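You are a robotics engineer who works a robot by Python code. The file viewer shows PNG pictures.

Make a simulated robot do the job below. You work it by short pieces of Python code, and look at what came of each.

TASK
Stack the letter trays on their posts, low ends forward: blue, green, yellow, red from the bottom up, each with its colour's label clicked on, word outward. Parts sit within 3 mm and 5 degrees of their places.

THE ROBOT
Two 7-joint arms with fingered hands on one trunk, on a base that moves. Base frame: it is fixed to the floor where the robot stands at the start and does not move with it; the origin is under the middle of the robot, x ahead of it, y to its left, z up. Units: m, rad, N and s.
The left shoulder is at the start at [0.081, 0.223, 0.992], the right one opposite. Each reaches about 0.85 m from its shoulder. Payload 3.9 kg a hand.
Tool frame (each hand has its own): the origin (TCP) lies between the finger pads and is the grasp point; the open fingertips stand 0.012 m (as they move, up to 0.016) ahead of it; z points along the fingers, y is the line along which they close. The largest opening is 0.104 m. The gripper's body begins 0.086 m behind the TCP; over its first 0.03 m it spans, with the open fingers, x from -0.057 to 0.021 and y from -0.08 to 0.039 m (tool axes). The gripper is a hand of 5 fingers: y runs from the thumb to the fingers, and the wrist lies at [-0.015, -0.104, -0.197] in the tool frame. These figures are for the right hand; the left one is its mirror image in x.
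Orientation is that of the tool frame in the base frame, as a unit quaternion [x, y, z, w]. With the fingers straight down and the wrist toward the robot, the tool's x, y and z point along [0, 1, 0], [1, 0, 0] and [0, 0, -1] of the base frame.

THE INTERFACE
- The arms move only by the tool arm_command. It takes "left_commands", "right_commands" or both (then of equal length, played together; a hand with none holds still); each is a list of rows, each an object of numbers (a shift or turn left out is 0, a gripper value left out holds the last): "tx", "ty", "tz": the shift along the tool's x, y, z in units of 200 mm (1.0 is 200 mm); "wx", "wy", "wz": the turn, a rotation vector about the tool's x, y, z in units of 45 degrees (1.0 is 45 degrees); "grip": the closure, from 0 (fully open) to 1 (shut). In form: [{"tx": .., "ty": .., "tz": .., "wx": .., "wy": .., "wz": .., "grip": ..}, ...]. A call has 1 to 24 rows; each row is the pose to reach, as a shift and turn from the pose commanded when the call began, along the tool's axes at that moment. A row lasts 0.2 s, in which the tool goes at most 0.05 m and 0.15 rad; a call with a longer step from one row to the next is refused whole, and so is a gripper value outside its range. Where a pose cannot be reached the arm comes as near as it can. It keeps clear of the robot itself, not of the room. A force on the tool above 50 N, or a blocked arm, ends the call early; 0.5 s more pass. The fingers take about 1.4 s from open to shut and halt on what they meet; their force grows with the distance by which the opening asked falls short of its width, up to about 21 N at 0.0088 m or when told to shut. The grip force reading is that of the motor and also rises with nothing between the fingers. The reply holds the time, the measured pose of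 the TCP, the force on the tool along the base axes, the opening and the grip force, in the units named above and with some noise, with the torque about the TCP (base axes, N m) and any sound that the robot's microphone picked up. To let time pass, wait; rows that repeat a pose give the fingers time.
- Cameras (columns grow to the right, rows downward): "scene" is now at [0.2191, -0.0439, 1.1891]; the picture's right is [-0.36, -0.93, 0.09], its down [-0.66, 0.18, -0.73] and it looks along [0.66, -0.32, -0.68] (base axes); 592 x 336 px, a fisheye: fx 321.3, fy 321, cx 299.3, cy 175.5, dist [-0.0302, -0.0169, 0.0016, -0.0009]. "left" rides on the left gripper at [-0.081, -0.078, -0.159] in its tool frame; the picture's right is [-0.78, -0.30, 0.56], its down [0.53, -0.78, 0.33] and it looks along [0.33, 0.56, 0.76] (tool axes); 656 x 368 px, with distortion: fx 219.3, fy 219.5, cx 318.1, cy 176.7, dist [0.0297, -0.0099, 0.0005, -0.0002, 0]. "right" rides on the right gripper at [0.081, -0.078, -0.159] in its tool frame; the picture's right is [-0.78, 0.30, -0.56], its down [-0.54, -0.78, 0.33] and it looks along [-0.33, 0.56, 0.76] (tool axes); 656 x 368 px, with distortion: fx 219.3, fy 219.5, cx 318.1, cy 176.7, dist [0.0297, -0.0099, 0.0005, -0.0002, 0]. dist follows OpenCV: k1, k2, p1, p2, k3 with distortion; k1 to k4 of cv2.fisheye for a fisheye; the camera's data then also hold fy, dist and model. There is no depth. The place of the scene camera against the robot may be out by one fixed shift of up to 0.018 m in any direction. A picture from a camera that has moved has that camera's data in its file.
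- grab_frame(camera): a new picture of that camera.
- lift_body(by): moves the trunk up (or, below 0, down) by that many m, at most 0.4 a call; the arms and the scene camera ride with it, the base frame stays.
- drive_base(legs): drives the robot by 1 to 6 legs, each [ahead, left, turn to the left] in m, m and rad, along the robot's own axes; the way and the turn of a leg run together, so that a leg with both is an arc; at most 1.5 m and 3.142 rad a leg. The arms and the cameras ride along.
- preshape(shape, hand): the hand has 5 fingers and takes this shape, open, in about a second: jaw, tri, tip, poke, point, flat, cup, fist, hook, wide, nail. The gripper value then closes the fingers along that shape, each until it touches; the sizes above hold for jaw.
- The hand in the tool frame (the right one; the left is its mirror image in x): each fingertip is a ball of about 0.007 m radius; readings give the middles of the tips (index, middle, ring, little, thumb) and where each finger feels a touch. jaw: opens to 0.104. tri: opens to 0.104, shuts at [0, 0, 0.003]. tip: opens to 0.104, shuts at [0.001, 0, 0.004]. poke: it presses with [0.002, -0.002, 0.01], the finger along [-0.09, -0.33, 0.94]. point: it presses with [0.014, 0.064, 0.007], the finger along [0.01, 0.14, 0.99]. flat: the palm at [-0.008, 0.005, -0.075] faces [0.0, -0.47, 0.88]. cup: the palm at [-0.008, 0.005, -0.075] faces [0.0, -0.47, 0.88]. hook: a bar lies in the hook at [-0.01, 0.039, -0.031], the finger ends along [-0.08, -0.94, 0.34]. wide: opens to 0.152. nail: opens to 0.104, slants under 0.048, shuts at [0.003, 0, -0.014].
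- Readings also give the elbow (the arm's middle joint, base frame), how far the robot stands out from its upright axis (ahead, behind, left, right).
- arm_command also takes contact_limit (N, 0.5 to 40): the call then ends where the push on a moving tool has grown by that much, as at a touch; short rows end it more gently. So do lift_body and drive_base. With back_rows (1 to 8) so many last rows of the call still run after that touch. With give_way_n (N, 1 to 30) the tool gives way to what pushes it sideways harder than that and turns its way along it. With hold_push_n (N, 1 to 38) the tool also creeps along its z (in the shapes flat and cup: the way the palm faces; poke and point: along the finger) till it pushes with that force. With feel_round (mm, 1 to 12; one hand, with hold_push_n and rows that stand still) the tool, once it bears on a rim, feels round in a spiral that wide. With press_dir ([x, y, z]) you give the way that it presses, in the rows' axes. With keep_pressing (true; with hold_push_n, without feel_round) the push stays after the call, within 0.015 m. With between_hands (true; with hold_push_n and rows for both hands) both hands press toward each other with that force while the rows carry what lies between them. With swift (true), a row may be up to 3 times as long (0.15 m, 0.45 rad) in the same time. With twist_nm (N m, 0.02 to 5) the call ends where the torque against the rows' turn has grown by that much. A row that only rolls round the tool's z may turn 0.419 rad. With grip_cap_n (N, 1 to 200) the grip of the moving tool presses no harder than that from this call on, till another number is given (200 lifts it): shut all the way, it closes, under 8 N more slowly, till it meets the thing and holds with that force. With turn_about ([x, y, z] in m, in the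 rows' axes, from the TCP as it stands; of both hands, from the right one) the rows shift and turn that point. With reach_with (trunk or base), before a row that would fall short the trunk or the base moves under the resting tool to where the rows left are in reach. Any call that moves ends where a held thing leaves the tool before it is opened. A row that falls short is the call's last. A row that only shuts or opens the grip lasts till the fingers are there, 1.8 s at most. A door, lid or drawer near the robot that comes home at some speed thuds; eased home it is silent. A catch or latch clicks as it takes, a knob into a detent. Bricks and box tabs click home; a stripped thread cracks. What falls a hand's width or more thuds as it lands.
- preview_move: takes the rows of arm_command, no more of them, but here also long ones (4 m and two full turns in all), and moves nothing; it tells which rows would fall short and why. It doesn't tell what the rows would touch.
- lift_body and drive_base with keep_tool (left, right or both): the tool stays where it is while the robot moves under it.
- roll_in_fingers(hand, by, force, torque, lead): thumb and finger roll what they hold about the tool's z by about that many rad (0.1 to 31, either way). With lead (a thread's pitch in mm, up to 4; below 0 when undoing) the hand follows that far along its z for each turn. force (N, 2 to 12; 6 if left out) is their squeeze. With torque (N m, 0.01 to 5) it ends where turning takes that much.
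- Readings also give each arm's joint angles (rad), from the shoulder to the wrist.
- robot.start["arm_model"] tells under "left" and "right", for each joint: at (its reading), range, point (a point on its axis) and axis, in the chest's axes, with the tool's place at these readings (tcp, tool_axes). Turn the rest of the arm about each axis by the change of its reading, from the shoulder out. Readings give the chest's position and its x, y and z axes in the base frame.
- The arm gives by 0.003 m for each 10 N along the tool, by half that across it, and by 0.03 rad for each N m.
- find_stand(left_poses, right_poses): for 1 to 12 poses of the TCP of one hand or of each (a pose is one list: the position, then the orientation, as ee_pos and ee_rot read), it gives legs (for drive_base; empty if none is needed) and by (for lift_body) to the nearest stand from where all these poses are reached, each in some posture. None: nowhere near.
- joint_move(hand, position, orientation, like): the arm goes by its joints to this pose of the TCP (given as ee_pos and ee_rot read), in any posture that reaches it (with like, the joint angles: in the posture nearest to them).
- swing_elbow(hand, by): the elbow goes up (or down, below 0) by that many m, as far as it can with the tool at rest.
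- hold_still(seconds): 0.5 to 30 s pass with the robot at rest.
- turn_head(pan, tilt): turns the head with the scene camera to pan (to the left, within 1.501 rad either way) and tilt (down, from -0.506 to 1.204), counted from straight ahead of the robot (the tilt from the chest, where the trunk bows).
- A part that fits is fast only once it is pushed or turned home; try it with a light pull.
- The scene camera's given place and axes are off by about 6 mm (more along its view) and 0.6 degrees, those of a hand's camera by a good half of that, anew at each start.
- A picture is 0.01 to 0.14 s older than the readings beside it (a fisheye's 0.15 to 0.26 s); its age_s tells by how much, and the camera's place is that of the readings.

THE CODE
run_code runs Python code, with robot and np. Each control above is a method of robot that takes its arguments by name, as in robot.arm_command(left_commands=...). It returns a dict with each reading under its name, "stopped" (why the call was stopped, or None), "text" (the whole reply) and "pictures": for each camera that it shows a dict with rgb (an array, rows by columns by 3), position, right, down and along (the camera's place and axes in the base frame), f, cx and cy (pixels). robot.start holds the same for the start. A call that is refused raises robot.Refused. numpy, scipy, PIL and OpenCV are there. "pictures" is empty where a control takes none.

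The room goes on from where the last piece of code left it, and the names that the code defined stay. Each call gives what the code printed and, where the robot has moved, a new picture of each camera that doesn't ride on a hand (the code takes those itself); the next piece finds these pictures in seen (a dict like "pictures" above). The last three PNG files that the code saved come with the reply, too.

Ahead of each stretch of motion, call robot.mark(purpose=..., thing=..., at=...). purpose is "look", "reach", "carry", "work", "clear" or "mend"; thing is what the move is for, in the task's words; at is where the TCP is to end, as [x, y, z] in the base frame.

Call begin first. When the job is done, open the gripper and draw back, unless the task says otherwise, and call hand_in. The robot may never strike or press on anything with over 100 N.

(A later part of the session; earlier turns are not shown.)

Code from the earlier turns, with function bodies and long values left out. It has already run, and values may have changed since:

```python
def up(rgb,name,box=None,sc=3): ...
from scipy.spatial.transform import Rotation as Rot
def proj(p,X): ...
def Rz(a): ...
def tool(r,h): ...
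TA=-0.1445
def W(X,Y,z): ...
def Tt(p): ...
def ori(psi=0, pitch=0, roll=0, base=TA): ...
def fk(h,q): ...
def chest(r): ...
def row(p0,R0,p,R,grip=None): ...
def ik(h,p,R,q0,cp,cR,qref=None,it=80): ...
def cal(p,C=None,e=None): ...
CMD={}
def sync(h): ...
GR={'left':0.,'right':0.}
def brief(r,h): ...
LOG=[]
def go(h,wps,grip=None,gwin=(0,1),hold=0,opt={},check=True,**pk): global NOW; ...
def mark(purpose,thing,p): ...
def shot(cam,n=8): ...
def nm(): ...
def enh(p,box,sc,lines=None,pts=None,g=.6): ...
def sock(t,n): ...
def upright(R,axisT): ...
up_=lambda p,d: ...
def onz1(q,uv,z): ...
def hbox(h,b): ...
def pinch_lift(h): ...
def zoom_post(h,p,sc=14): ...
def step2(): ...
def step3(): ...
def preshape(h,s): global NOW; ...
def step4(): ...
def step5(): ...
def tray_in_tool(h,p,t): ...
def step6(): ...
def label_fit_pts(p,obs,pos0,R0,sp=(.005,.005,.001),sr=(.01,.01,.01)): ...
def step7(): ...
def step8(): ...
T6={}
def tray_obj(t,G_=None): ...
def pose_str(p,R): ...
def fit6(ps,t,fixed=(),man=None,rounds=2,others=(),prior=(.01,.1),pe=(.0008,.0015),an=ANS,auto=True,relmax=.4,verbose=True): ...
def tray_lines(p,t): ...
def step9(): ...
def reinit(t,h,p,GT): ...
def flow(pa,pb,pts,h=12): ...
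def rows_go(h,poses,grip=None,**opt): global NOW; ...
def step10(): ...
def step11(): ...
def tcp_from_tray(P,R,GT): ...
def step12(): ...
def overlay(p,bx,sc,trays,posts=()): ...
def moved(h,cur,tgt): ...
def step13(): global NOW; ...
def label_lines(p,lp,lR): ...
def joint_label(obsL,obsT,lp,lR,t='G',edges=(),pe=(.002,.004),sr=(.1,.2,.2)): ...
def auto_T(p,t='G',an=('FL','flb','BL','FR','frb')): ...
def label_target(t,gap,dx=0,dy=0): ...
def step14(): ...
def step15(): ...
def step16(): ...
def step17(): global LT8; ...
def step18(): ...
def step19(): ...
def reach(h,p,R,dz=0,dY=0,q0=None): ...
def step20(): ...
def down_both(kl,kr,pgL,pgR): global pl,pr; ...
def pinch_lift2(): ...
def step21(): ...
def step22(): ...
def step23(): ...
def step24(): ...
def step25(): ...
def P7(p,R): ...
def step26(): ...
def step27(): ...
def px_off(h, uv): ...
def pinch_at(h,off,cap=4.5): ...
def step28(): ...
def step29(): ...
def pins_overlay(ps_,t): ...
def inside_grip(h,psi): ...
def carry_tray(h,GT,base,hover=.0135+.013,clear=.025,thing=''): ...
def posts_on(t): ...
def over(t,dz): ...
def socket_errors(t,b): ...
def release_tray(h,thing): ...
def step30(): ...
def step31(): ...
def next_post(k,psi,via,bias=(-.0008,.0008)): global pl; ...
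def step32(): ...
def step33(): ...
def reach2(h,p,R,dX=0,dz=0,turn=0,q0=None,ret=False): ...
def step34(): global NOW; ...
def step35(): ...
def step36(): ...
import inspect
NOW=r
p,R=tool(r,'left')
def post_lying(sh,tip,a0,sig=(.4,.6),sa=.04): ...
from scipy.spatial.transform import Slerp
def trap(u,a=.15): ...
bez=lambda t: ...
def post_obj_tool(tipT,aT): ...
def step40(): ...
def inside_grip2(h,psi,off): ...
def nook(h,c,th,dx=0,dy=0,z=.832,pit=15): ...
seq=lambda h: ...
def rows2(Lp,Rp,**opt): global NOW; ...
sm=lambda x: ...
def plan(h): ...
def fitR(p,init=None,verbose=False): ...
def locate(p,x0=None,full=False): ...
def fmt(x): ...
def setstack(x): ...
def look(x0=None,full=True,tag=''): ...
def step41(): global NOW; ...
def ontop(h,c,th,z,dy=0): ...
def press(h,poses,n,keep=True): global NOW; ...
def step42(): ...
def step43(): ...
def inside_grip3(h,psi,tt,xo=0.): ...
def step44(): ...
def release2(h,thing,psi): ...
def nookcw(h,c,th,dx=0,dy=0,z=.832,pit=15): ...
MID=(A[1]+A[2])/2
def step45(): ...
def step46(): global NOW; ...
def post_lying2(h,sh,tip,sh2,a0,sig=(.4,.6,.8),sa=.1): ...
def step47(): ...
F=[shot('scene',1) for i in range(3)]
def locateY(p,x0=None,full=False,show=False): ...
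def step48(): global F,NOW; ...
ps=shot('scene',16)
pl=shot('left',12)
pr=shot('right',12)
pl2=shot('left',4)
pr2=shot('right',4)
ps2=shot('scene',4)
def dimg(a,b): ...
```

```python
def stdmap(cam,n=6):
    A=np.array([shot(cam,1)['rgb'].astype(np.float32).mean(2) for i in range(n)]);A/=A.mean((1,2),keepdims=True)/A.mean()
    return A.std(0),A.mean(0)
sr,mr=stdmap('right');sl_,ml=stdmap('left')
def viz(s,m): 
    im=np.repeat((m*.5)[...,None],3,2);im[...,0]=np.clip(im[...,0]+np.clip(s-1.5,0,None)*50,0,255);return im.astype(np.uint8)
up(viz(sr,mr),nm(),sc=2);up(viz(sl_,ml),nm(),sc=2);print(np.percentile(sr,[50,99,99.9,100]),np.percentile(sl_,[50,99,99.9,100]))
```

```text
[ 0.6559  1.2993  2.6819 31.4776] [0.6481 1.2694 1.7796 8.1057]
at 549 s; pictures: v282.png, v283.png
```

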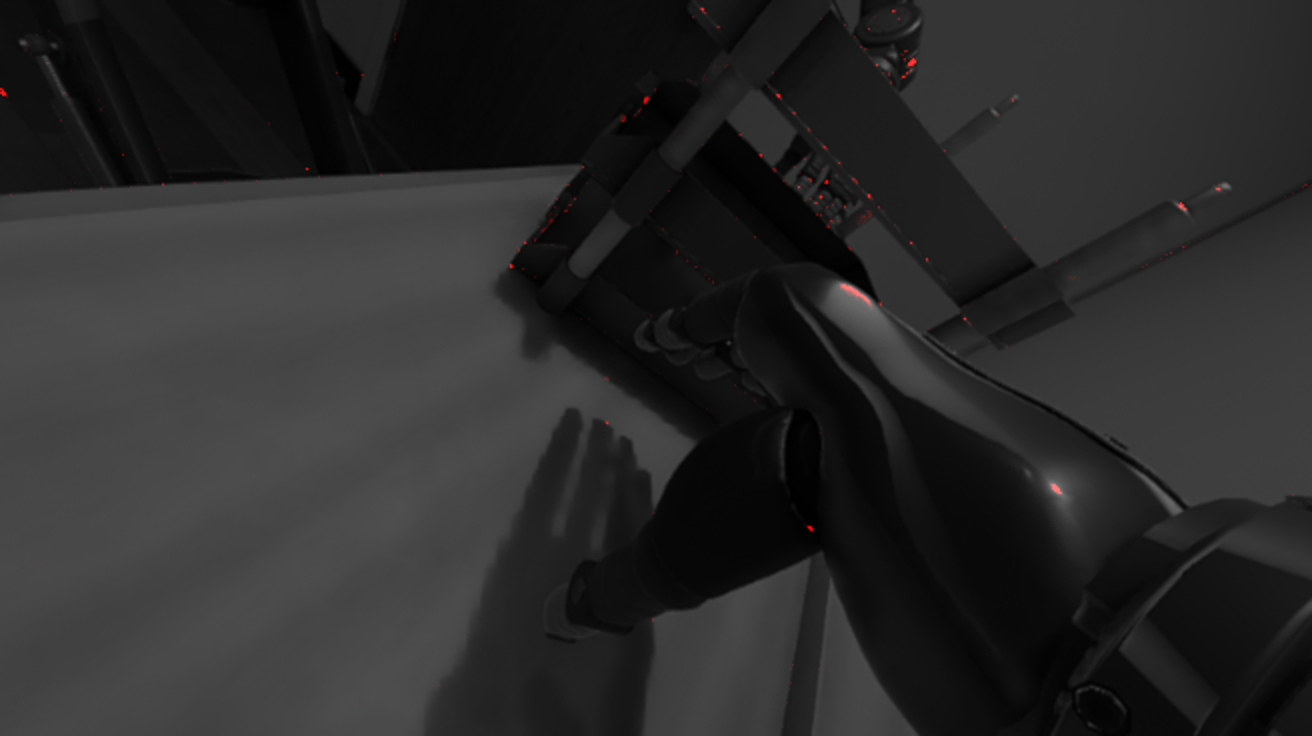

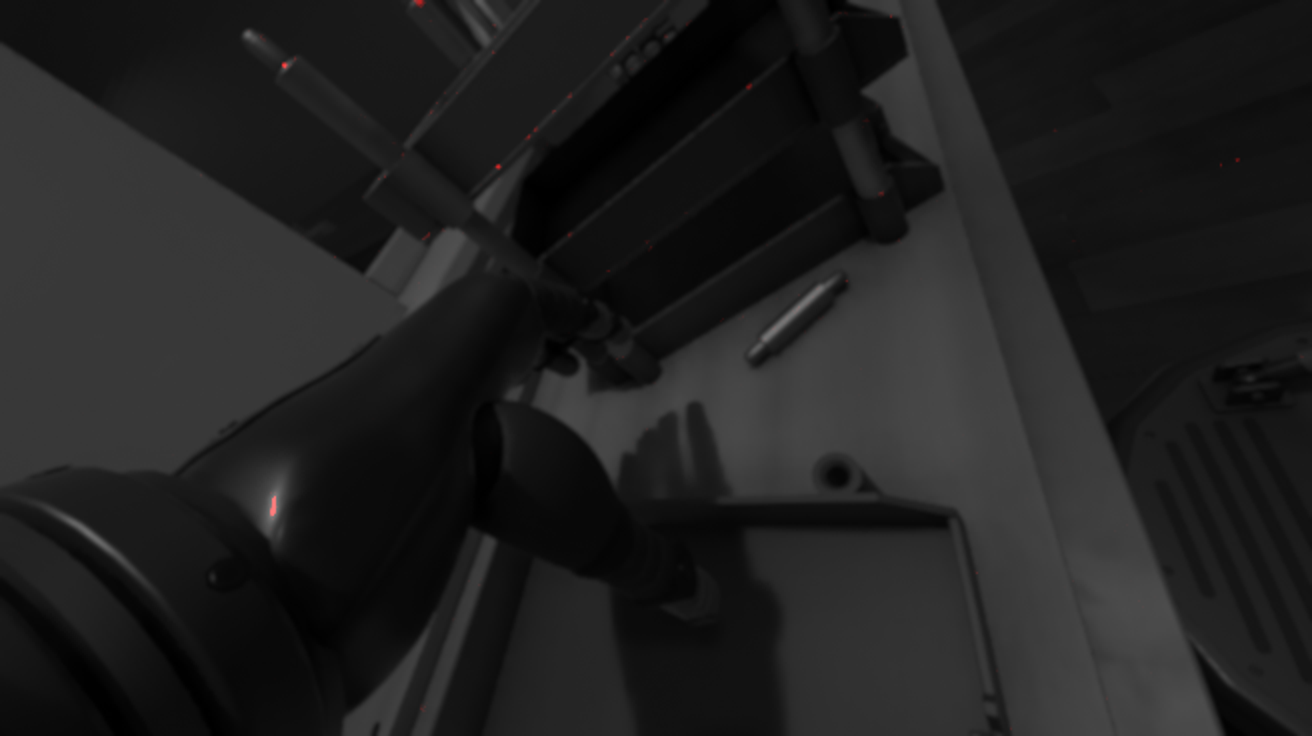

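```python
A=[onz1(cal(pl2),uv,.8212) for uv in [(420,137.5),(411.8,145.5),(382.5,173),(375.8,179)]]
Py,Ry=T6['Y3'];print([(Tt(a)*1000).round(1) for a in A]);print('in tray frame',[(Ry.T@(a-Py)*1000).round(1)[:2] for a in A])
ax=Tt(A[3]-A[0]);print(np.degrees(np.arctan2(ax[1],ax[0])))
T6['R']=(W(.5764,-.047,.8142),Rz(TA));fit6([ps,pl],'R',fixed=(),others=[],rounds=3)
s=sock('Y3','FL');print(Tt(s))
for P_ in((Tt(s)[0],Tt(s)[1]),(.4945,-.265)):
  for psi in(-110,-125,-140,-155): print(np.round(P_,3),psi,reach('left',W(P_[0]+.011,P_[1]-.01,1.04),ori(psi,0,79)),'| back .045:',reach('left',W(P_[0]+.056,P_[1]-.01,1.04),ori(psi,0,79))[:22])
```

```text
[array([ 492.5, -260. ,  821.2]), array([ 501.6, -251.8,  821.2]), array([ 535.1, -223.3,  821.2]), array([ 543. , -217. ,  821.2])]
in tray frame [array([-52.1, 111.2]), array([-40.7, 115.6]), array([  0.7, 130.5]), array([ 10.3, 133.6])]
40.40660869600742
R pos [576.6 -43.8 818.1] rpy [-0.49 -2.02  0.56] sd [0.8 1.1 2.9] [0.56 0.84 0.3 ] rms 1.82
  scene ['R:FL', 'R:FR', 'R:brt', 'R:flb', 'R:frb'] [-0.3 -0.   0.4  0.1 -0.3 -0.2]
  left ['R:FR', 'R:frb'] [ 0.1 -0.5 -0.1  0.2  0.2  0.2]
[ 0.4682 -0.2896  1.0061]
[ 0.468 -0.29 ] -110 e0.073 m0.00 elbow2.51 [0.4  0.17 1.07] | back .045: e0.001 m0.00 elbow2.51
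[ 0.468 -0.29 ] -125 e0.012 m0.00 elbow2.51 [0.36 0.2  1.09] | back .045: e0.000 m0.13 elbow2.38
[ 0.468 -0.29 ] -140 e0.000 m0.15 elbow2.36 [0.36 0.2  1.15] | back .045: e0.000 m0.31 elbow2.20
[ 0.468 -0.29 ] -155 e0.000 m0.35 elbow2.16 [0.37 0.19 1.15] | back .045: e0.000 m0.53 elbow1.99
[ 0.494 -0.265] -110 e0.044 m0.00 elbow2.51 [0.37 0.19 1.07] | back .045: e0.000 m0.06 elbow2.45
[ 0.494 -0.265] -125 e0.000 m0.05 elbow2.46 [0.34 0.21 1.11] | back .045: e0.000 m0.21 elbow2.30
[ 0.494 -0.265] -140 e0.000 m0.24 elbow2.27 [0.34 0.21 1.15] | back .045: e0.000 m0.41 elbow2.11
[ 0.494 -0.265] -155 e0.000 m0.45 elbow2.06 [0.36 0.2  1.15] | back .045: e0.000 m0.63 elbow1.88
at 549 s; pictures: none, as the robot has not moved
```

```python
def step49():
    h='left';preshape(h,'nail');sync(h)
    MID=(A[1]+A[2])/2;R=ori(-49.6,1,-8);y=R@np.array([0,1.,0]);y[2]=0
    tp_=np.array([0,.049,.003]);P=lambda s,z:np.r_[(MID+y*s)[:2],z]-R@tp_
    mark('mend','thrown-out post',P(-.010,.8258))
    r=go(h,[(P(.010,.875),R),(P(.0185,.852),R)],grip=.18,step=.02)
    print(r['left_fingertips']);ft=np.array(r['left_fingertips'][0]);P=lambda s,z:np.r_[(MID+y*s)[:2],z]-R@ft
    return P,R,MID
Pk,Rk_,MID=step49()
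p,R=tool(NOW,'left');print(Tt(p+R@np.array(NOW['left_fingertips'][0]))*1000)
pl=shot('left',4);enh(pl,(260,130,400,230),8,pts=proj(cal(pl),A+[MID+(Rk_@np.array([0,.0185,0]))+[0,0,.0046]])).save(nm())
```

```text
left t 552.3 T [ 558.5 -140.7  882. ] rot [ -8.4 -13.1 -65.1] F [1.1 0.5 0.6] M [ 0.01  0.02 -0.01] w 0.1032 gf 0.1 elb [0.33 0.22 1.16] stop None
[[-0.0002, 0.0581, 0.0034], [0.0089, -0.0028, -0.0426], [0.0261, -0.0076, -0.0518], [0.0373, -0.0092, -0.0559], [-0.0006, -0.0598, 0.0021]]
PREVIEW left hand would fall short: row 3, 4, 5, 6, 7, 8 (row 3: joint 3, 7 at its end (1 is at the shoulder); short by 0.01 m and 0.035 rad; another posture of the arm reaches the last pose; with reach_with the robot looks for a place from which the rows are in reach)
left fingertips at the last pose, as now bent (base frame): [[0.494, -0.333, 0.853], [0.473, -0.271, 0.897], [0.485, -0.259, 0.901], [0.496, -0.252, 0.908], [
Traceback (most recent call last):
  File "code271", line 9, in <module>
    Pk,Rk_,MID=step49()
               ~~~~~~^^
  File "code271", line 6, in step49
    r=go(h,[(P(.010,.875),R),(P(.0185,.852),R)],grip=.18,step=.02)
RuntimeError: not in reach
at 553 s; pictures: scene
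```

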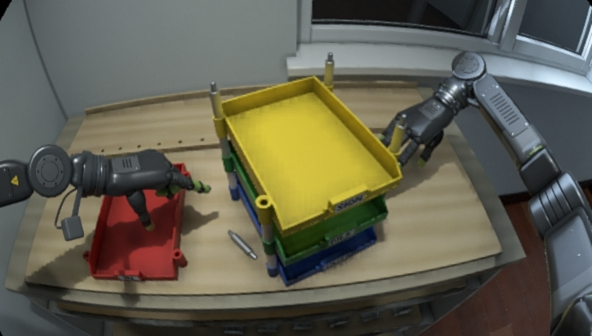

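```python
qn=np.array(NOW['left_joint angles']);print(qn,[j['range'] for j in robot.start['arm_model']['left']['joints']] if 'joints' in robot.start['arm_model']['left'] else robot.start['arm_model']['left'])
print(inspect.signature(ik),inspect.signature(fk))
cp,cR=chest(NOW)
MID=(A[1]+A[2])/2;R=ori(-49.6,1,-8);y=R@np.array([0,1.,0]);y[2]=0
tp_=np.array([0,.049,.003]);P=lambda s,z:np.r_[(MID+y*s)[:2],z]-R@tp_
for nm_,(p_,R_) in dict(now=CMD['left'],start=(P(.0185,.826),R),end=(P(-.01,.826),R),pinch=(W(.498,-.213,.806),ori(-49.6,0,-11)),ins=(W(.479,-.30,1.04),ori(-150,0,79))).items():
    for q0 in (qn,[1.6,.6,-1.35,1.5,1.2,-1.2,.5],[1.5,1.,-1.2,2.,1.,-.5,.5]):
        q,e,m,el=ik('left',p_,R_,q0,cp,cR);print(nm_,np.round(q,2),'e%.3f m%.2f'%(e,m),Tt(el).round(2))
```

```text
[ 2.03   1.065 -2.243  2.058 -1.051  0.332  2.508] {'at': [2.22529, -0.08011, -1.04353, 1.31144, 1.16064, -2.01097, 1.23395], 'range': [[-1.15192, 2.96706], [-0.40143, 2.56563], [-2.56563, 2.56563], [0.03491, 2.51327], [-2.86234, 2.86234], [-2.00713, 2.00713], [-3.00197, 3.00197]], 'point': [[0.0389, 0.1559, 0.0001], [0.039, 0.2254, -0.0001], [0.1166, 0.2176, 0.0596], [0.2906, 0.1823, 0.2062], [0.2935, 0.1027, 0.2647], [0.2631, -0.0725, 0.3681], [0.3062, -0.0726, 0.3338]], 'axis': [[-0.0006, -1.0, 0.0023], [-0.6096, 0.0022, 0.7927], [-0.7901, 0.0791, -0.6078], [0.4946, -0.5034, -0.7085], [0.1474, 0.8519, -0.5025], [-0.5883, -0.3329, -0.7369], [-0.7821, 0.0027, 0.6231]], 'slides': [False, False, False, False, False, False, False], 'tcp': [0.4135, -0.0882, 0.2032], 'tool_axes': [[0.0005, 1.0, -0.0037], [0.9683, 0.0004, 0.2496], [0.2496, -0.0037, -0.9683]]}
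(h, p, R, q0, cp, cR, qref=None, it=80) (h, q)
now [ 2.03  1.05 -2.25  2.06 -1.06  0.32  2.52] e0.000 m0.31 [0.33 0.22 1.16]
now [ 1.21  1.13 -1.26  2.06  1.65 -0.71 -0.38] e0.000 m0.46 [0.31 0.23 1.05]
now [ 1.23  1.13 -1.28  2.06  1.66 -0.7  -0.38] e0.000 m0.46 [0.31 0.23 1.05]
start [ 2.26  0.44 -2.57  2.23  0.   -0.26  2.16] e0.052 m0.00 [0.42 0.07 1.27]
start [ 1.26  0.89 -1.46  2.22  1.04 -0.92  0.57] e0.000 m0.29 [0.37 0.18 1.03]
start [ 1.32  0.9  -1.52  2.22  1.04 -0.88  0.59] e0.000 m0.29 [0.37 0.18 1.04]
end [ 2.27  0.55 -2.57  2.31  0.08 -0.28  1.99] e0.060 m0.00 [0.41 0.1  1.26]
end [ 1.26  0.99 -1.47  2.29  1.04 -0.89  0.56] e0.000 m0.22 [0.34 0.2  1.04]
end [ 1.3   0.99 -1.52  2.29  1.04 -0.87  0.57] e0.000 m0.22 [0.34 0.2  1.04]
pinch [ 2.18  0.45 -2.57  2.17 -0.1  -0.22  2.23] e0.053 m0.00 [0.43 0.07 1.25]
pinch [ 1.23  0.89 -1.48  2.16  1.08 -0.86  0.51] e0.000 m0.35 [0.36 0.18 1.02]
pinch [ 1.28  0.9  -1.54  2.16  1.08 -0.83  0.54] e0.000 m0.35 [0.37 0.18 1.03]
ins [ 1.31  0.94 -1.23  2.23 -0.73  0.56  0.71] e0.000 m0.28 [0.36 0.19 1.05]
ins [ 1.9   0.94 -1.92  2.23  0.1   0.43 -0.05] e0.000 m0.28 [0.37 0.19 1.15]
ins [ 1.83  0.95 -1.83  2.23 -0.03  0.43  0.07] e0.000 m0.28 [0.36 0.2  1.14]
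at 553 s; pictures: none, as the robot has not moved
```

```python
print(fk('left',qn))
def simjm(pa,Ra,pb,Rb,qb0):
    qa=ik('left',pa,Ra,qn,cp,cR)[0];qb=ik('left',pb,Rb,qb0,cp,cR)[0];print(np.round(qa,2),np.round(qb,2))
    for t in np.linspace(0,1,9):
        o=fk('left',qa+(qb-qa)*t);p_=cp+cR@o[0];R_=cR@o[1]
        print('%.2f'%t,' '.join('%s %s'%(k,(Tt(p_+R_@np.array(v))*1000).round().astype(int)) for k,v in dict(tcp=[0,0,0],idx=[0,.066,.01],th=[0,-.066,.01],cam=[-.081,-.078,-.159]).items()))
    return qb
pa,Ra=W(.57,-.07,.965),ori(-68,15);pb,Rb=W(.53,-.10,.96),ori(-55,5,-5)
qb=simjm(pa,Ra,pb,Rb,[1.9,1.1,-2.0,2.1,1.4,-.4,0])
```

```text
(array([ 0.4554,  0.1465, -0.1903]), array([[ 0.907 ,  0.3722,  0.197 ],
       [ 0.4122, -0.8806, -0.2337],
       [ 0.0864,  0.2932, -0.9521]]), array([[ 0.0389,  0.1559,  0.0001],
       [ 0.039 ,  0.2254, -0.0001],
       [ 0.0817,  0.3113,  0.0208],
       [ 0.1992,  0.5044,  0.0647],
       [ 0.2715,  0.4442,  0.0348],
       [ 0.3913,  0.2908, -0.0318],
       [ 0.4123,  0.2513, -0.064 ]]), array([[-0.0006, -1.    ,  0.0023],
       [-0.4442,  0.0023,  0.8959],
       [-0.4346, -0.875 , -0.2132],
       [-0.1404,  0.2996, -0.9437],
       [-0.5825,  0.7457,  0.3234],
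       [ 0.6251,  0.6653, -0.4082],
       [-0.3814,  0.7166,  0.5839]]))
[ 2.14  1.24 -2.09  1.94 -0.81  0.73  2.29] [ 2.05  1.23 -1.9   2.15  1.84 -0.81 -0.09]
0.00 tcp [570 -70 965] idx [ 595 -132  972] th [547 -13 938] cam [ 451    8 1098]
0.12 tcp [ 587 -112 1014] idx [ 609 -170 1040] th [569 -63 972] cam [ 451   -7 1106]
0.25 tcp [ 612 -129 1058] idx [ 635 -179 1095] th [ 596  -90 1006] cam [ 457  -25 1114]
0.38 tcp [ 639 -125 1083] idx [ 667 -168 1125] th [ 621  -93 1027] cam [ 467  -42 1121]
0.50 tcp [ 659 -111 1081] idx [ 695 -148 1123] th [ 635  -82 1026] cam [ 477  -56 1124]
0.62 tcp [ 663  -96 1057] idx [ 707 -131 1092] th [ 630  -67 1006] cam [ 482  -65 1121]
0.75 tcp [ 642  -88 1019] idx [ 692 -126 1042] th [601 -55 978] cam [ 474  -70 1115]
0.88 tcp [596 -90 982] idx [ 645 -136  990] th [552 -49 954] cam [ 453  -70 1112]
1.00 tcp [ 530 -100  960] idx [ 568 -155  956] th [492 -48 944] cam [ 422  -64 1118]
at 553 s; pictures: none, as the robot has not moved
```

```python
def step50():
    global NOW
    h='left';pa,Ra=W(.565,-.05,.955),ori(-68,15);pb,Rb=W(.52,-.085,.95),ori(-55,5,-5)
    qb=ik(h,pb,Rb,[1.6,1.15,-1.6,2.15,1.7,-.8,-.2],cp,cR)[0];print(qb.round(2))
    mark('mend','thrown-out post',P(-.010,.8258))
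    r=go(h,[(up_(CMD[h][0],.03),CMD[h][1]),(pa,Ra)])
    r=robot.joint_move(hand=h,position=[float(v) for v in pb],orientation=[float(v) for v in Rot.from_matrix(Rb).as_quat()],like=[float(v) for v in qb]);NOW=r;LOG.append(r);brief(r,h);print(r['left_joint angles'])
    sync(h)
    if r['stopped']: return
    r=go(h,[(P(-.005,.895),R),(P(.0185,.852),R)],grip=.18,step=.025)
    print(r['left_fingertips'])
step50()
p,Rm=tool(NOW,'left');print(Tt(p+Rm@np.array(NOW['left_fingertips'][0]))*1000,Tt(MID+y*.0185)*1000)
pl=shot('left',4);enh(pl,(260,130,400,230),8,pts=proj(cal(pl),A+[MID+y*.0185+[0,0,.0046]])).save(nm())
```

```text
[ 1.7   1.3  -1.53  2.18  1.78 -0.91 -0.1 ]
left t 554.6 T [565.6 -50.1 955.1] rot [ -8.7 -13.3 -67.5] F [-0.3 -0.1 -0.2] M [-0.01 -0.02  0.  ] w 0.1031 gf 0.0 elb [0.26 0.25 1.15] stop None
   > left joints allow a turn about the tool's z of: [5.585, -0.349]
left t 558.5 T [520.  -84.9 951. ] rot [ -7.   -2.1 -54.8] F [0.4 0.3 0. ] M [-0.03 -0.01 -0.02] w 0.1027 gf 0.1 elb [0.27 0.25 1.11] stop None
[1.655, 1.311, -1.471, 2.175, 1.78, -0.922, -0.11]
left t 561.0 T [ 498.6 -215.1  855.4] rot [ -7.8   2.5 -49.4] F [ 0.   0.4 -0.1] M [0.01 0.01 0.05] w 0.0856 gf 0.1 elb [0.37 0.18 1.07] stop None
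   > left joints allow a turn about the tool's z of: [3.491, -2.269]
[[-0.0002, 0.041, 0.0062], [0.0086, -0.0031, -0.0485], [0.0245, -0.0064, -0.0568], [0.0365, -0.0084, -0.0636], [0.0003, -0.0431, 0.004]]
[ 524.5201 -247.0355  849.9552] [ 530.3827 -251.6187  821.2   ]
at 562 s; pictures: scene, v284.png
```

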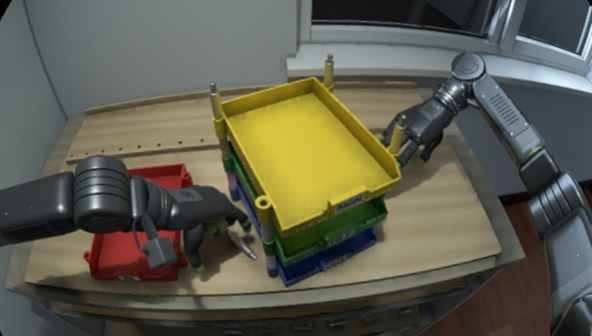

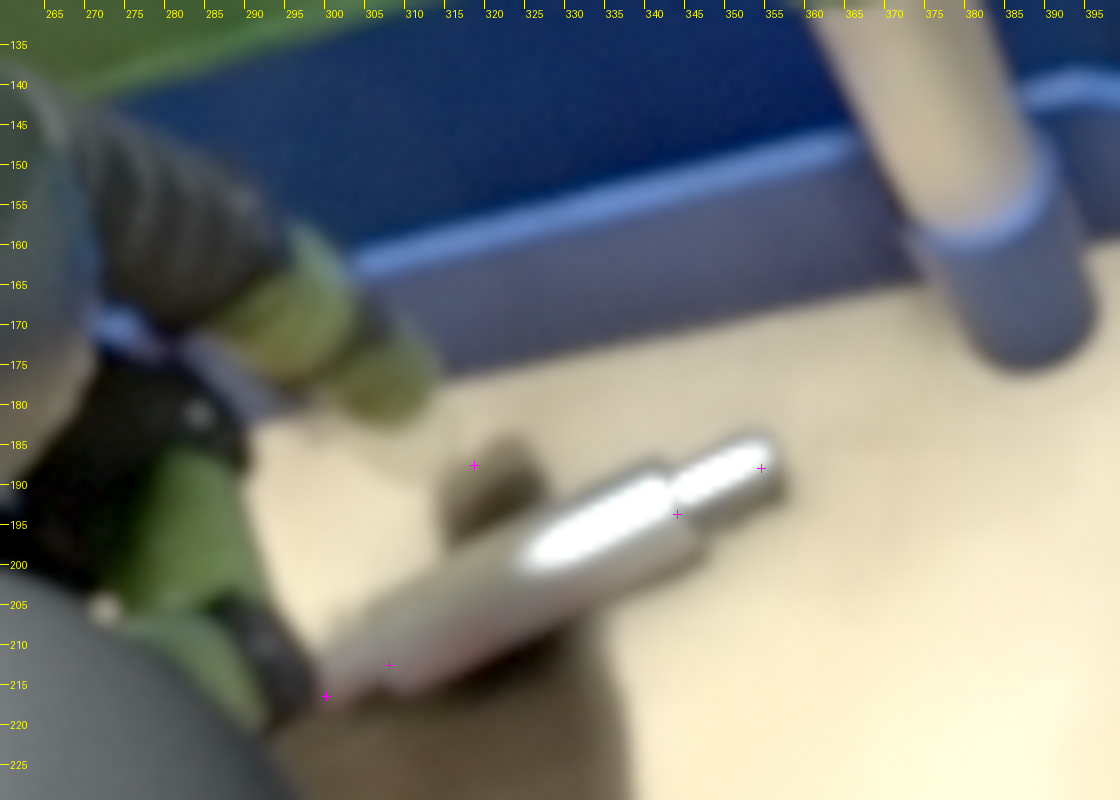

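```python
def step51():
    h='left';pc,Rc=CMD[h]
    r=rows_go(h,[(up_(pc,z),Rc) for z in(0,-.002,-.006,-.011)],grip=[.08,.07,.07,.07])
    ft=np.array(r['left_fingertips'][0]);p,Rm=tool(r,h);tw=p+Rm@ft;s=(tw-MID)@y;print('behind',s*1000,'z',tw[2])
    pc,Rc=CMD[h];p1=pc+y*(.018-s)+np.array([0,0,.826-tw[2]])
    r=go(h,[(p1,Rc)],step=.005,opt=dict(contact_limit=3))
    if r['stopped']: return
    S=np.cumsum([.003,.004,.0045,.0045,.0045,.004,.003,.002,.0015])
    r=rows_go(h,[(p1-y*s,Rc) for s in S])
step51()
pl=shot('left',4);enh(pl,(260,130,400,230),8).save(nm())
```

```text
left t 565.0 T [ 500.1 -214.7  841.7] rot [ -7.8   2.5 -49.4] F [ 0.4 -0.4  0.1] M [ 0.01  0.   -0.01] w 0.0943 gf 0.1 elb [0.37 0.18 1.07] stop None
   > left joints allow a turn about the tool's z of: [3.491, -2.269]
behind 25.937038489308428 z 0.8392853223898699
left t 566.6 T [ 494.  -207.3  828.4] rot [ -7.8   2.5 -49.4] F [-0.3  0.4 -0.5] M [-0.01  0.01  0.  ] w 0.0943 gf 0.1 elb [0.37 0.19 1.06] stop None
   > left joints allow a turn about the tool's z of: [3.491, -2.269]
left t 568.8 T [ 474.8 -183.2  829.5] rot [ -7.7   2.5 -49.4] F [-0.1  0.1  0.5] M [-0.02 -0.   -0.02] w 0.0944 gf 0.0 elb [0.34 0.21 1.06] stop None
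   > left joints allow a turn about the tool's z of: [3.665, -2.094]
at 569 s; pictures: scene, v285.png
```

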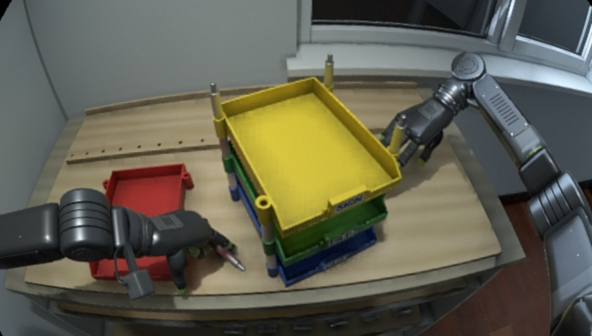

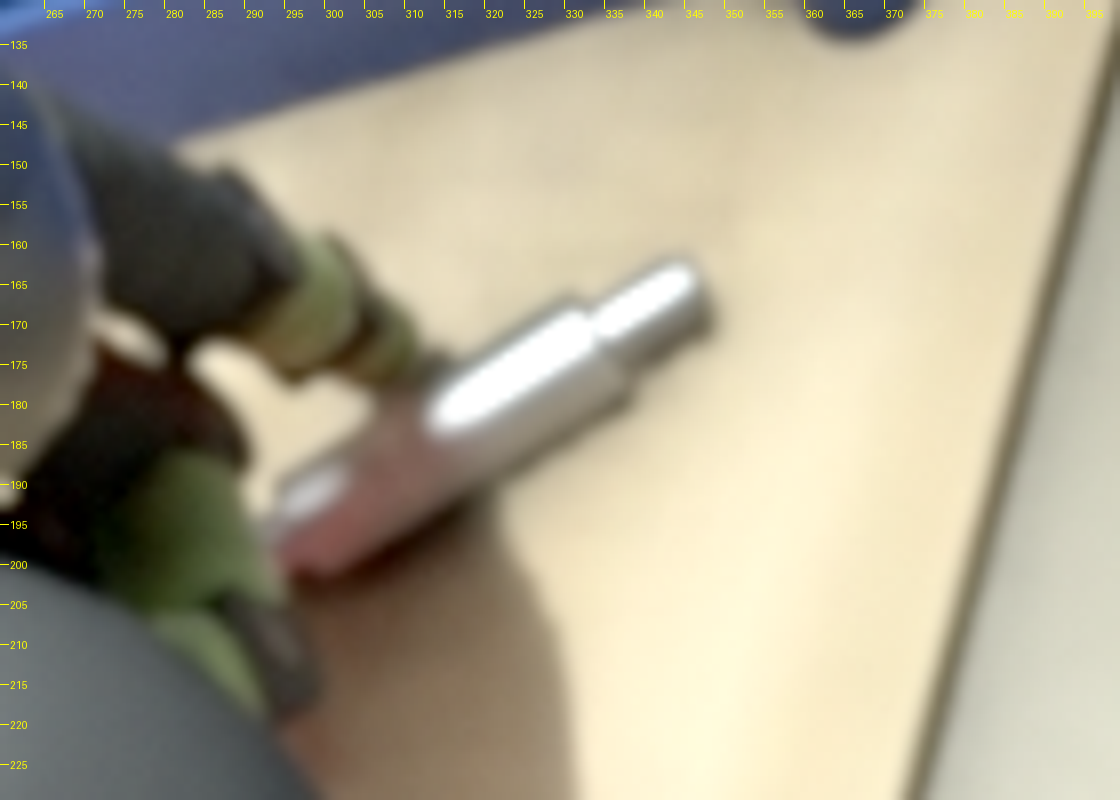

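```python
h='left'
A=[onz1(cal(pl),uv,.8212) for uv in [(346.3,165.3),(334.3,172.5),(295,196.5)]];print([(Tt(a)*1000).round(1) for a in A],[(Ry.T@(a-Py)*1000).round(1)[:2] for a in A])
axw=A[2]-A[0];axw/=np.linalg.norm(axw);ax=Tt(axw);psiP=np.degrees(np.arctan2(ax[1],ax[0]))-90;PP=A[1]+axw*.0245;print(psiP,Tt(PP)*1000)
Rn=ori(psiP,0,-11);pp=PP-Rn@np.array([-.0025,-.001,-.0145])
pc,Rc=CMD[h];sl=Slerp([0,1],Rot.from_matrix([Rc,Rn]))
S=[(.15,.837),(.42,.844),(.72,.845),(.93,.843),(1,.839),(1,.835),(1,.832),(1,.830),(1,.829)]
mark('mend','thrown-out post',pp)
r=rows_go(h,[(np.r_[(pc+(pp-pc)*t)[:2],z],sl(t).as_matrix()) for t,z in S],grip=[.07,.2,.34,.48,.62,.75,.75,.75,.75]);print(r['left_fingertips'])
pl=shot('left',6);enh(pl,(275,180,375,260),12,pts=proj(cal(pl),[A[0],A[1],PP,A[2]])).save(nm())
```

```text
[array([ 469.9, -240.8,  821.2]), array([ 479.7, -231.8,  821.2]), array([ 513.6, -200.3,  821.2])] [array([-66.5, 137.2]), array([-54.1, 142.1]), array([-11.3, 159.6])]
-47.19680986669609 [ 497.6749 -215.1612  821.2   ]
left t 571.8 T [ 498.7 -217.2  827.7] rot [-10.4   4.4 -47. ] F [-0.   0.3 -0.3] M [ 0.   -0.01 -0.03] w 0.0266 gf 0.1 elb [0.37 0.18 1.06] stop None
   > left joints allow a turn about the tool's z of: [3.491, -2.269]
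[[-0.0017, 0.0206, -0.014], [0.0095, -0.0036, -0.0466], [0.025, -0.007, -0.0547], [0.0374, -0.0081, -0.0619], [-0.0018, -0.0209, -0.0151]]
at 573 s; pictures: scene, v286.png
```

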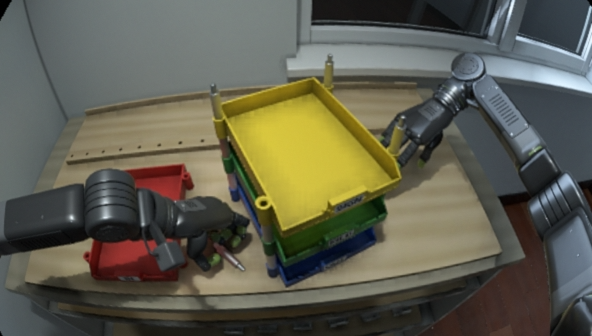

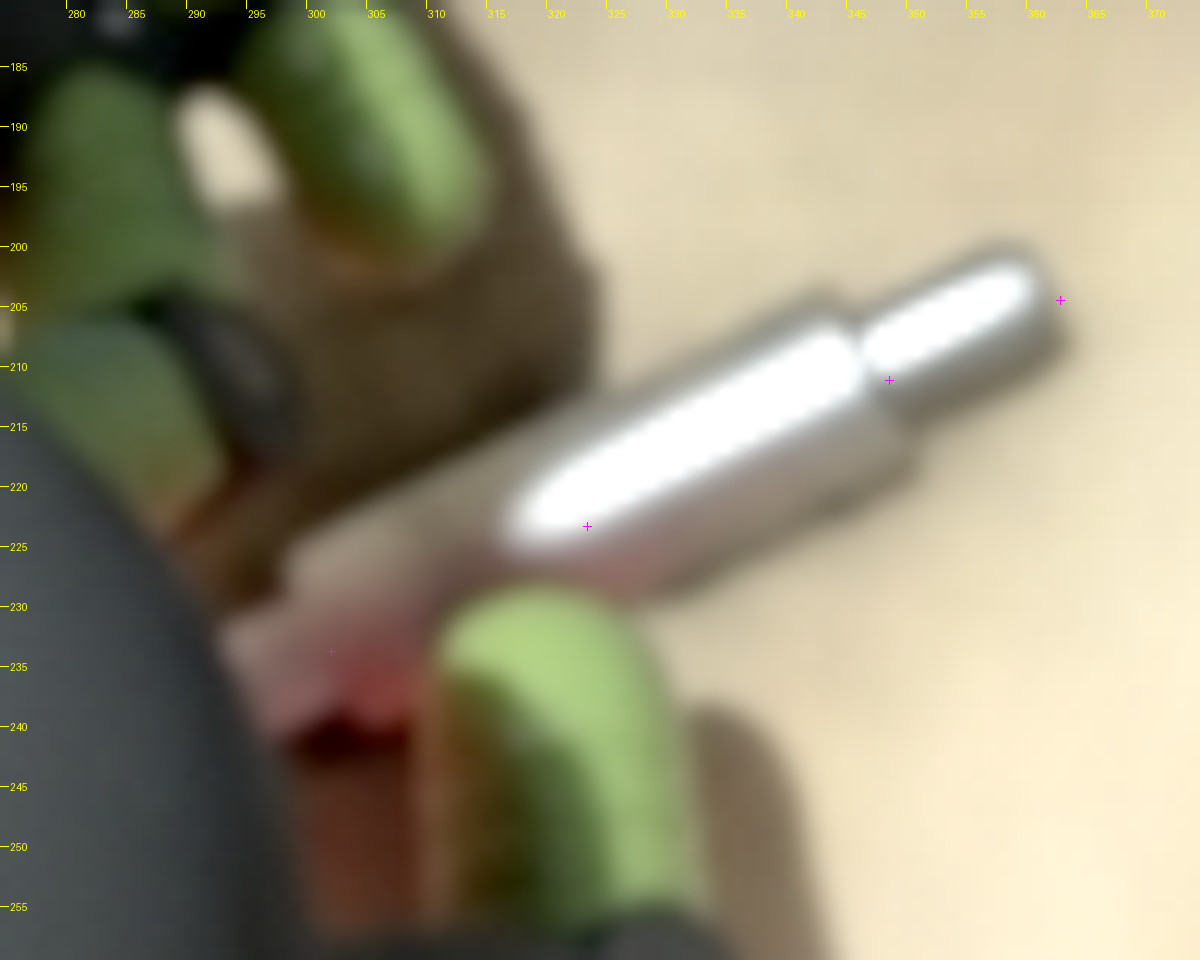

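```python
def step52():
    global NOW
    h='left';p1=pp+Rn@np.array([0,-.0012,0])
    r=go(h,[(up_(p1,.014),Rn),(up_(p1,-.004),Rn)],step=.004,opt=dict(contact_limit=3));print(r['left_fingertips'])
    if not r['stopped'] or tool(r,h)[0][2]>.8085: print('check');return
    r=robot.arm_command(left_commands=[{'grip':1.0}]*4,grip_cap_n=5,hold_push_n=3);NOW=r;LOG.append(r);GR[h]=1.;sync(h);brief(r,h)
    t=[x for x in (r.get('left_touch') or []) if x is not None]
    if len(t)!=2 or r['left_width']<.005: return
    pc,Rc=CMD[h];r=rows_go(h,[(up_(pc,z),Rc) for z in(.002,.006,.012,.020,.028,.035,.04)]);print(r['left_fingertips'])
step52()
pl=shot('left',6);enh(pl,(270,175,370,255),12).save(nm())
```

```text
left t 577.3 T [ 497.8 -214.2  805.6] rot [-10.3   4.5 -47. ] F [ 0.5 -0.1  0.8] M [0.01 0.03 0.  ] w 0.0261 gf 0.0 elb [0.37 0.18 1.04] stop stopped in row 9 (left hand): the force on the tool changed by as much as was asked; the commanded pose now lies on the row's line, as far along as the tool got
   > left_touch: [-, -, -, -, [0.0016, -0.0229, -0.0075]]
   > left joints allow a turn about the tool's z of: [3.491, -2.269]
   > stopped in row 9 (left hand): the force on the tool changed by as much as was asked; the commanded pose now lies on the row's line, as far along as the tool got
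[[-0.0017, 0.0206, -0.014], [0.0095, -0.0036, -0.0466], [0.025, -0.007, -0.0547], [0.0374, -0.0081, -0.0619], [-0.0018, -0.0209, -0.0151]]
left t 579.9 T [ 497.8 -214.5  805.1] rot [-10.4   4.3 -47.1] F [0.3 0.8 2.1] M [ 0.01 -0.01  0.  ] w 0.0087 gf 5.2 elb [0.37 0.18 1.04] stop None
   > left_mean force: [0.06, 1.06, 3.87]
   > left_touch: [[-0.0029, 0.0071, -0.0116], -, -, -, [-0.0023, -0.0081, -0.0138]]
   > right_mean force: [0.26, -0.19, 0.22]
   > left joints allow a turn about the tool's z of: [3.491, -2.269]
left t 581.9 T [ 498.5 -212.8  844.7] rot [-10.4   4.4 -47. ] F [-1.2  0.2 -0.4] M [0.01 0.03 0.02] w 0.008 gf 5.2 elb [0.37 0.19 1.06] stop None
   > left_touch: [[-0.0039, 0.0064, -0.0124], -, -, -, [-0.0031, -0.0083, -0.0147]]
   > left joints allow a turn about the tool's z of: [3.491, -2.269]
[[-0.0044, 0.0112, -0.0133], [0.0078, -0.003, -0.0575], [0.0246, -0.0061, -0.0625], [0.0365, -0.006, -0.0696], [-0.0034, -0.0139, -0.0146]]
at 583 s; pictures: scene, v287.png
```

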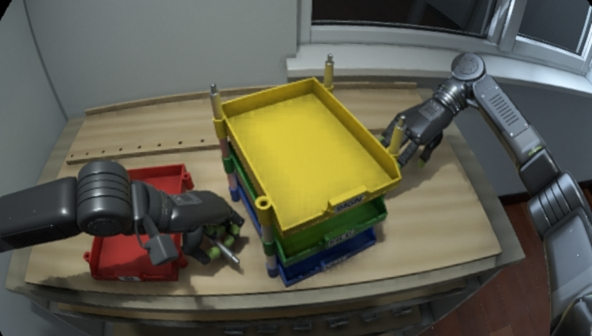

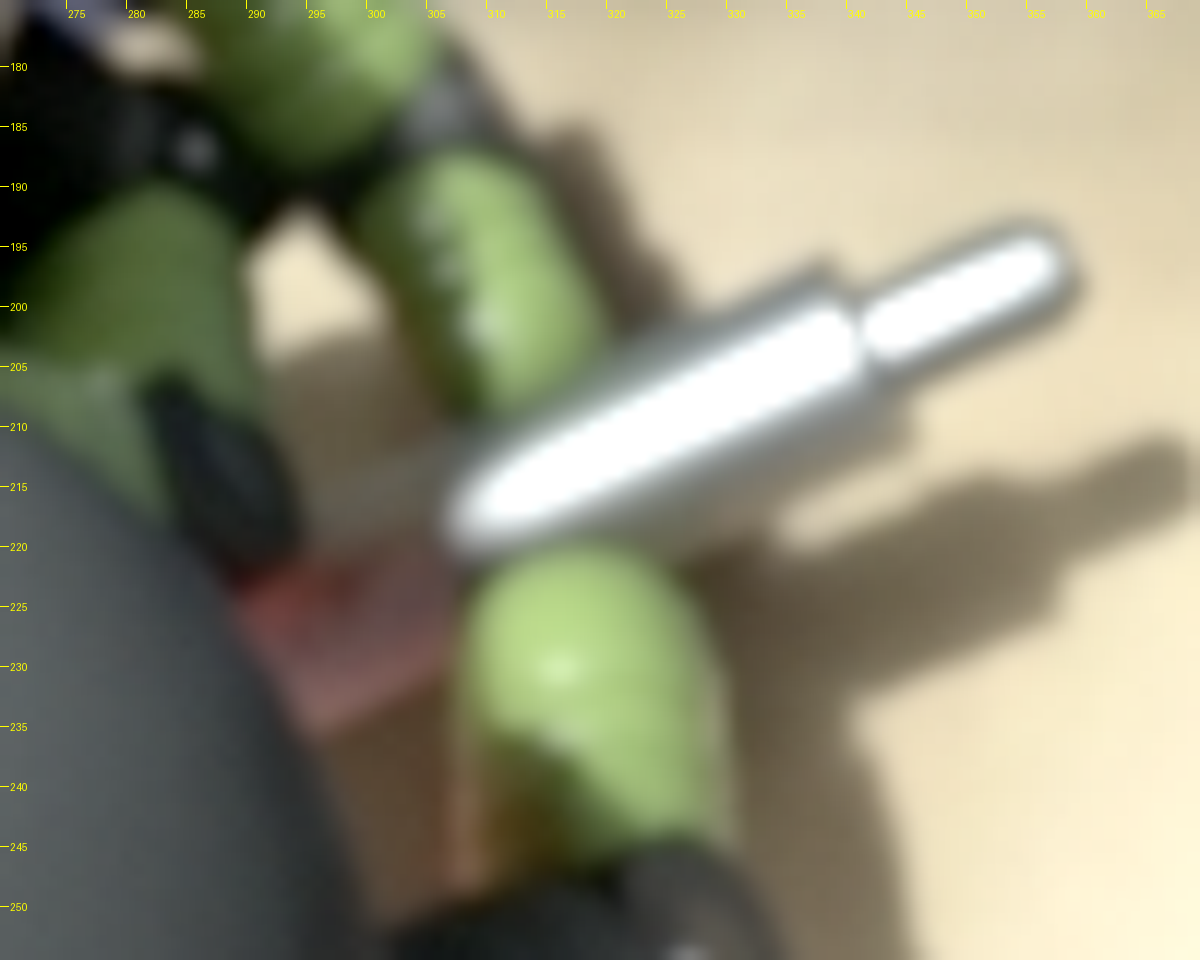

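```python
h='left'
tipT,aT=post_lying2(h,(341.8,204),(357.8,196.8),None,(0,.196),sa=.05)
Ri=upright(ori(-152,0,79),-aT);s=sock('Y3','FL');s[2]=1.0074;print(Tt(s)*1000)
ph=s+np.array([0,0,.010])-Ri@tipT;print(Tt(ph)*1000,reach(h,ph,Ri))
pc,Rc=CMD[h];sl=Slerp([0,1],Rot.from_matrix([Rc,Ri]));print(np.degrees(Rot.from_matrix(Ri@Rc.T).magnitude()))
N=22;u=np.arange(1,N+1)/N;Pc=Tt(pc);Ph=Tt(ph)
B=np.array([Pc,[.53,-.17,.95],[.56,-.18,1.10],[.495,-.295,1.11],Ph])
poses=[(W(*bez(t)),sl(min(1,t2)).as_matrix()) for t,t2 in zip(trap(u,.2),trap(np.clip(u*22/20,0,1),.12))]
kp={'cam':[-.081,-.078,-.159],'wrist':[.015,-.104,-.197],'tip':tipT,'knuckle':[-.01,.045,-.06],'back':[-.024,.04,-.11],'lit':[.058,.04,-.04]}
for p_,R_ in poses[::2]: print(' '.join('%s %s'%(k,((Ry.T@(p_+R_@np.array(v)-Py))*1000).round().astype(int)) for k,v in kp.items()))
pp_=[(pc,Rc)]+poses
print(max(np.linalg.norm(a[0]-b[0]) for a,b in zip(pp_,poses)),max(Rot.from_matrix(a[1]@b[1].T).magnitude() for a,b in zip(pp_,poses)))
print(robot.preview_move(left_commands=[row(pc,Rc,*x) for x in poses+[(up_(ph,-.026),Ri),(up_(ph,-.02)-Ri[:,2]*.045,Ri)]])['text'][:600])
```

```text
shoulder [-26.1  -1.7  -9. ] tip [-39.3  -2.1  -6.4] axis [-0.98  -0.028  0.195] pinch to shoulder 23.1 res [ 0.   0.  -0.1 -0.1 -0.   0.2 -0.1 -0.6  0.1]
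[ 468.1971 -289.5999 1007.4   ]
[ 473.7878 -302.3843 1054.7734] e0.000 m0.30 elbow2.21 [0.36 0.19 1.16]
127.56157159639592
cam [-107  210   44] wrist [-22 271  64] tip [ -66  141 -112] knuckle [-13 112 -64] back [-20 116 -12] lit [ 44 139 -95]
cam [-111  239   50] wrist [-22 291  77] tip [-59 152 -94] knuckle [-18 121 -37] back [-31 130  13] lit [ 46 138 -62]
cam [-106  273   69] wrist [-15 315 107] tip [-46 164 -55] knuckle [-20 134  11] back [-39 151  57] lit [ 49 139  -4]
cam [-96 299  90] wrist [ -7 331 139] tip [-36 169 -12] knuckle [-26 144  60] back [-49 168 100] lit [ 45 136  57]
cam [-85 314 103] wrist [ -2 338 164] tip [-32 166  25] knuckle [-38 148 100] back [-63 180 133] lit [ 30 130 110]
cam [-75 318 107] wrist [  1 336 180] tip [-35 156  54] knuckle [-56 147 128] back [-80 186 153] lit [  6 121 151]
cam [-65 312 102] wrist [  1 327 185] tip [-44 140  71] knuckle [-77 143 141] back [-98 188 158] lit [-25 111 177]
cam [-53 297  88] wrist [ -1 312 180] tip [-56 122  77] knuckle [-99 138 139] back [-116  187  148] lit [-60 103 186]
cam [-40 278  67] wrist [ -1 295 164] tip [-69 105  71] knuckle [-119  134  122] back [-128  185  124] lit [-94  99 179]
cam [-27 261  44] wrist [  1 282 144] tip [-79  94  56] knuckle [-131  133   98] back [-133  185   95] lit [-118  101  160]
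cam [-29 258  33] wrist [ -3 280 134] tip [-84  92  46] knuckle [-136  133   86] back [-138  184   82] lit [-125  101  149]
0.026466515310011884 0.12649826269179512
every row is in reach
left fingertips at the last pose, as now bent (base frame): [[0.397, -0.317, 1.042], [0.396, -0.274, 1.061], [0.397, -0.27, 1.079], [0.398, -0.267, 1.092], [0.419, -0.307, 1.042]]
at 585 s; pictures: scene
```

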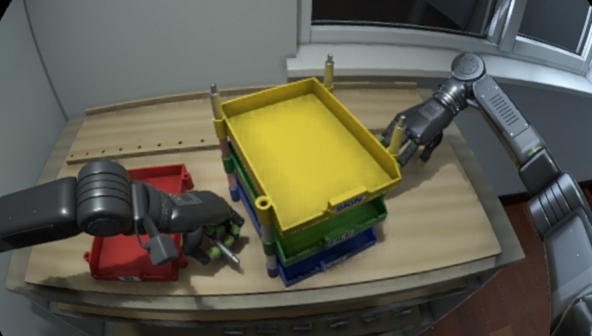

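```python
mark('mend','thrown-out post',ph)
r=rows_go('left',poses);print(r['left_fingertips'])
pl=shot('left',8);ps=shot('scene',4)
overlay(pl,(280,0,656,368),3,['Y3']).save(nm())
enh(pl,(285,160,425,245),9,pts=proj(cal(pl),[s,s-[0,0,.01],s-[0,0,.02]]),lines=tray_lines(pl,'Y3')).save(nm())
```

```text
left t 589.6 T [ 475.2 -302.8 1052.6] rot [  22.8  -99.1 -120.1] F [-0.1 -0.2  0. ] M [-0.04 -0.02 -0.02] w 0.0084 gf 5.1 elb [0.36 0.18 1.01] stop None
   > left_touch: [[-0.0024, 0.0066, -0.014], -, -, -, [-0.0021, -0.0086, -0.0152]]
   > left joints allow a turn about the tool's z of: [1.745, -1.92]
[[-0.0027, 0.0096, -0.0138], [0.0078, -0.003, -0.0575], [0.0253, -0.0043, -0.0643], [0.0365, -0.006, -0.0696], [-0.0023, -0.0144, -0.0154]]
at 591 s; pictures: scene, v288.png, v289.png
```

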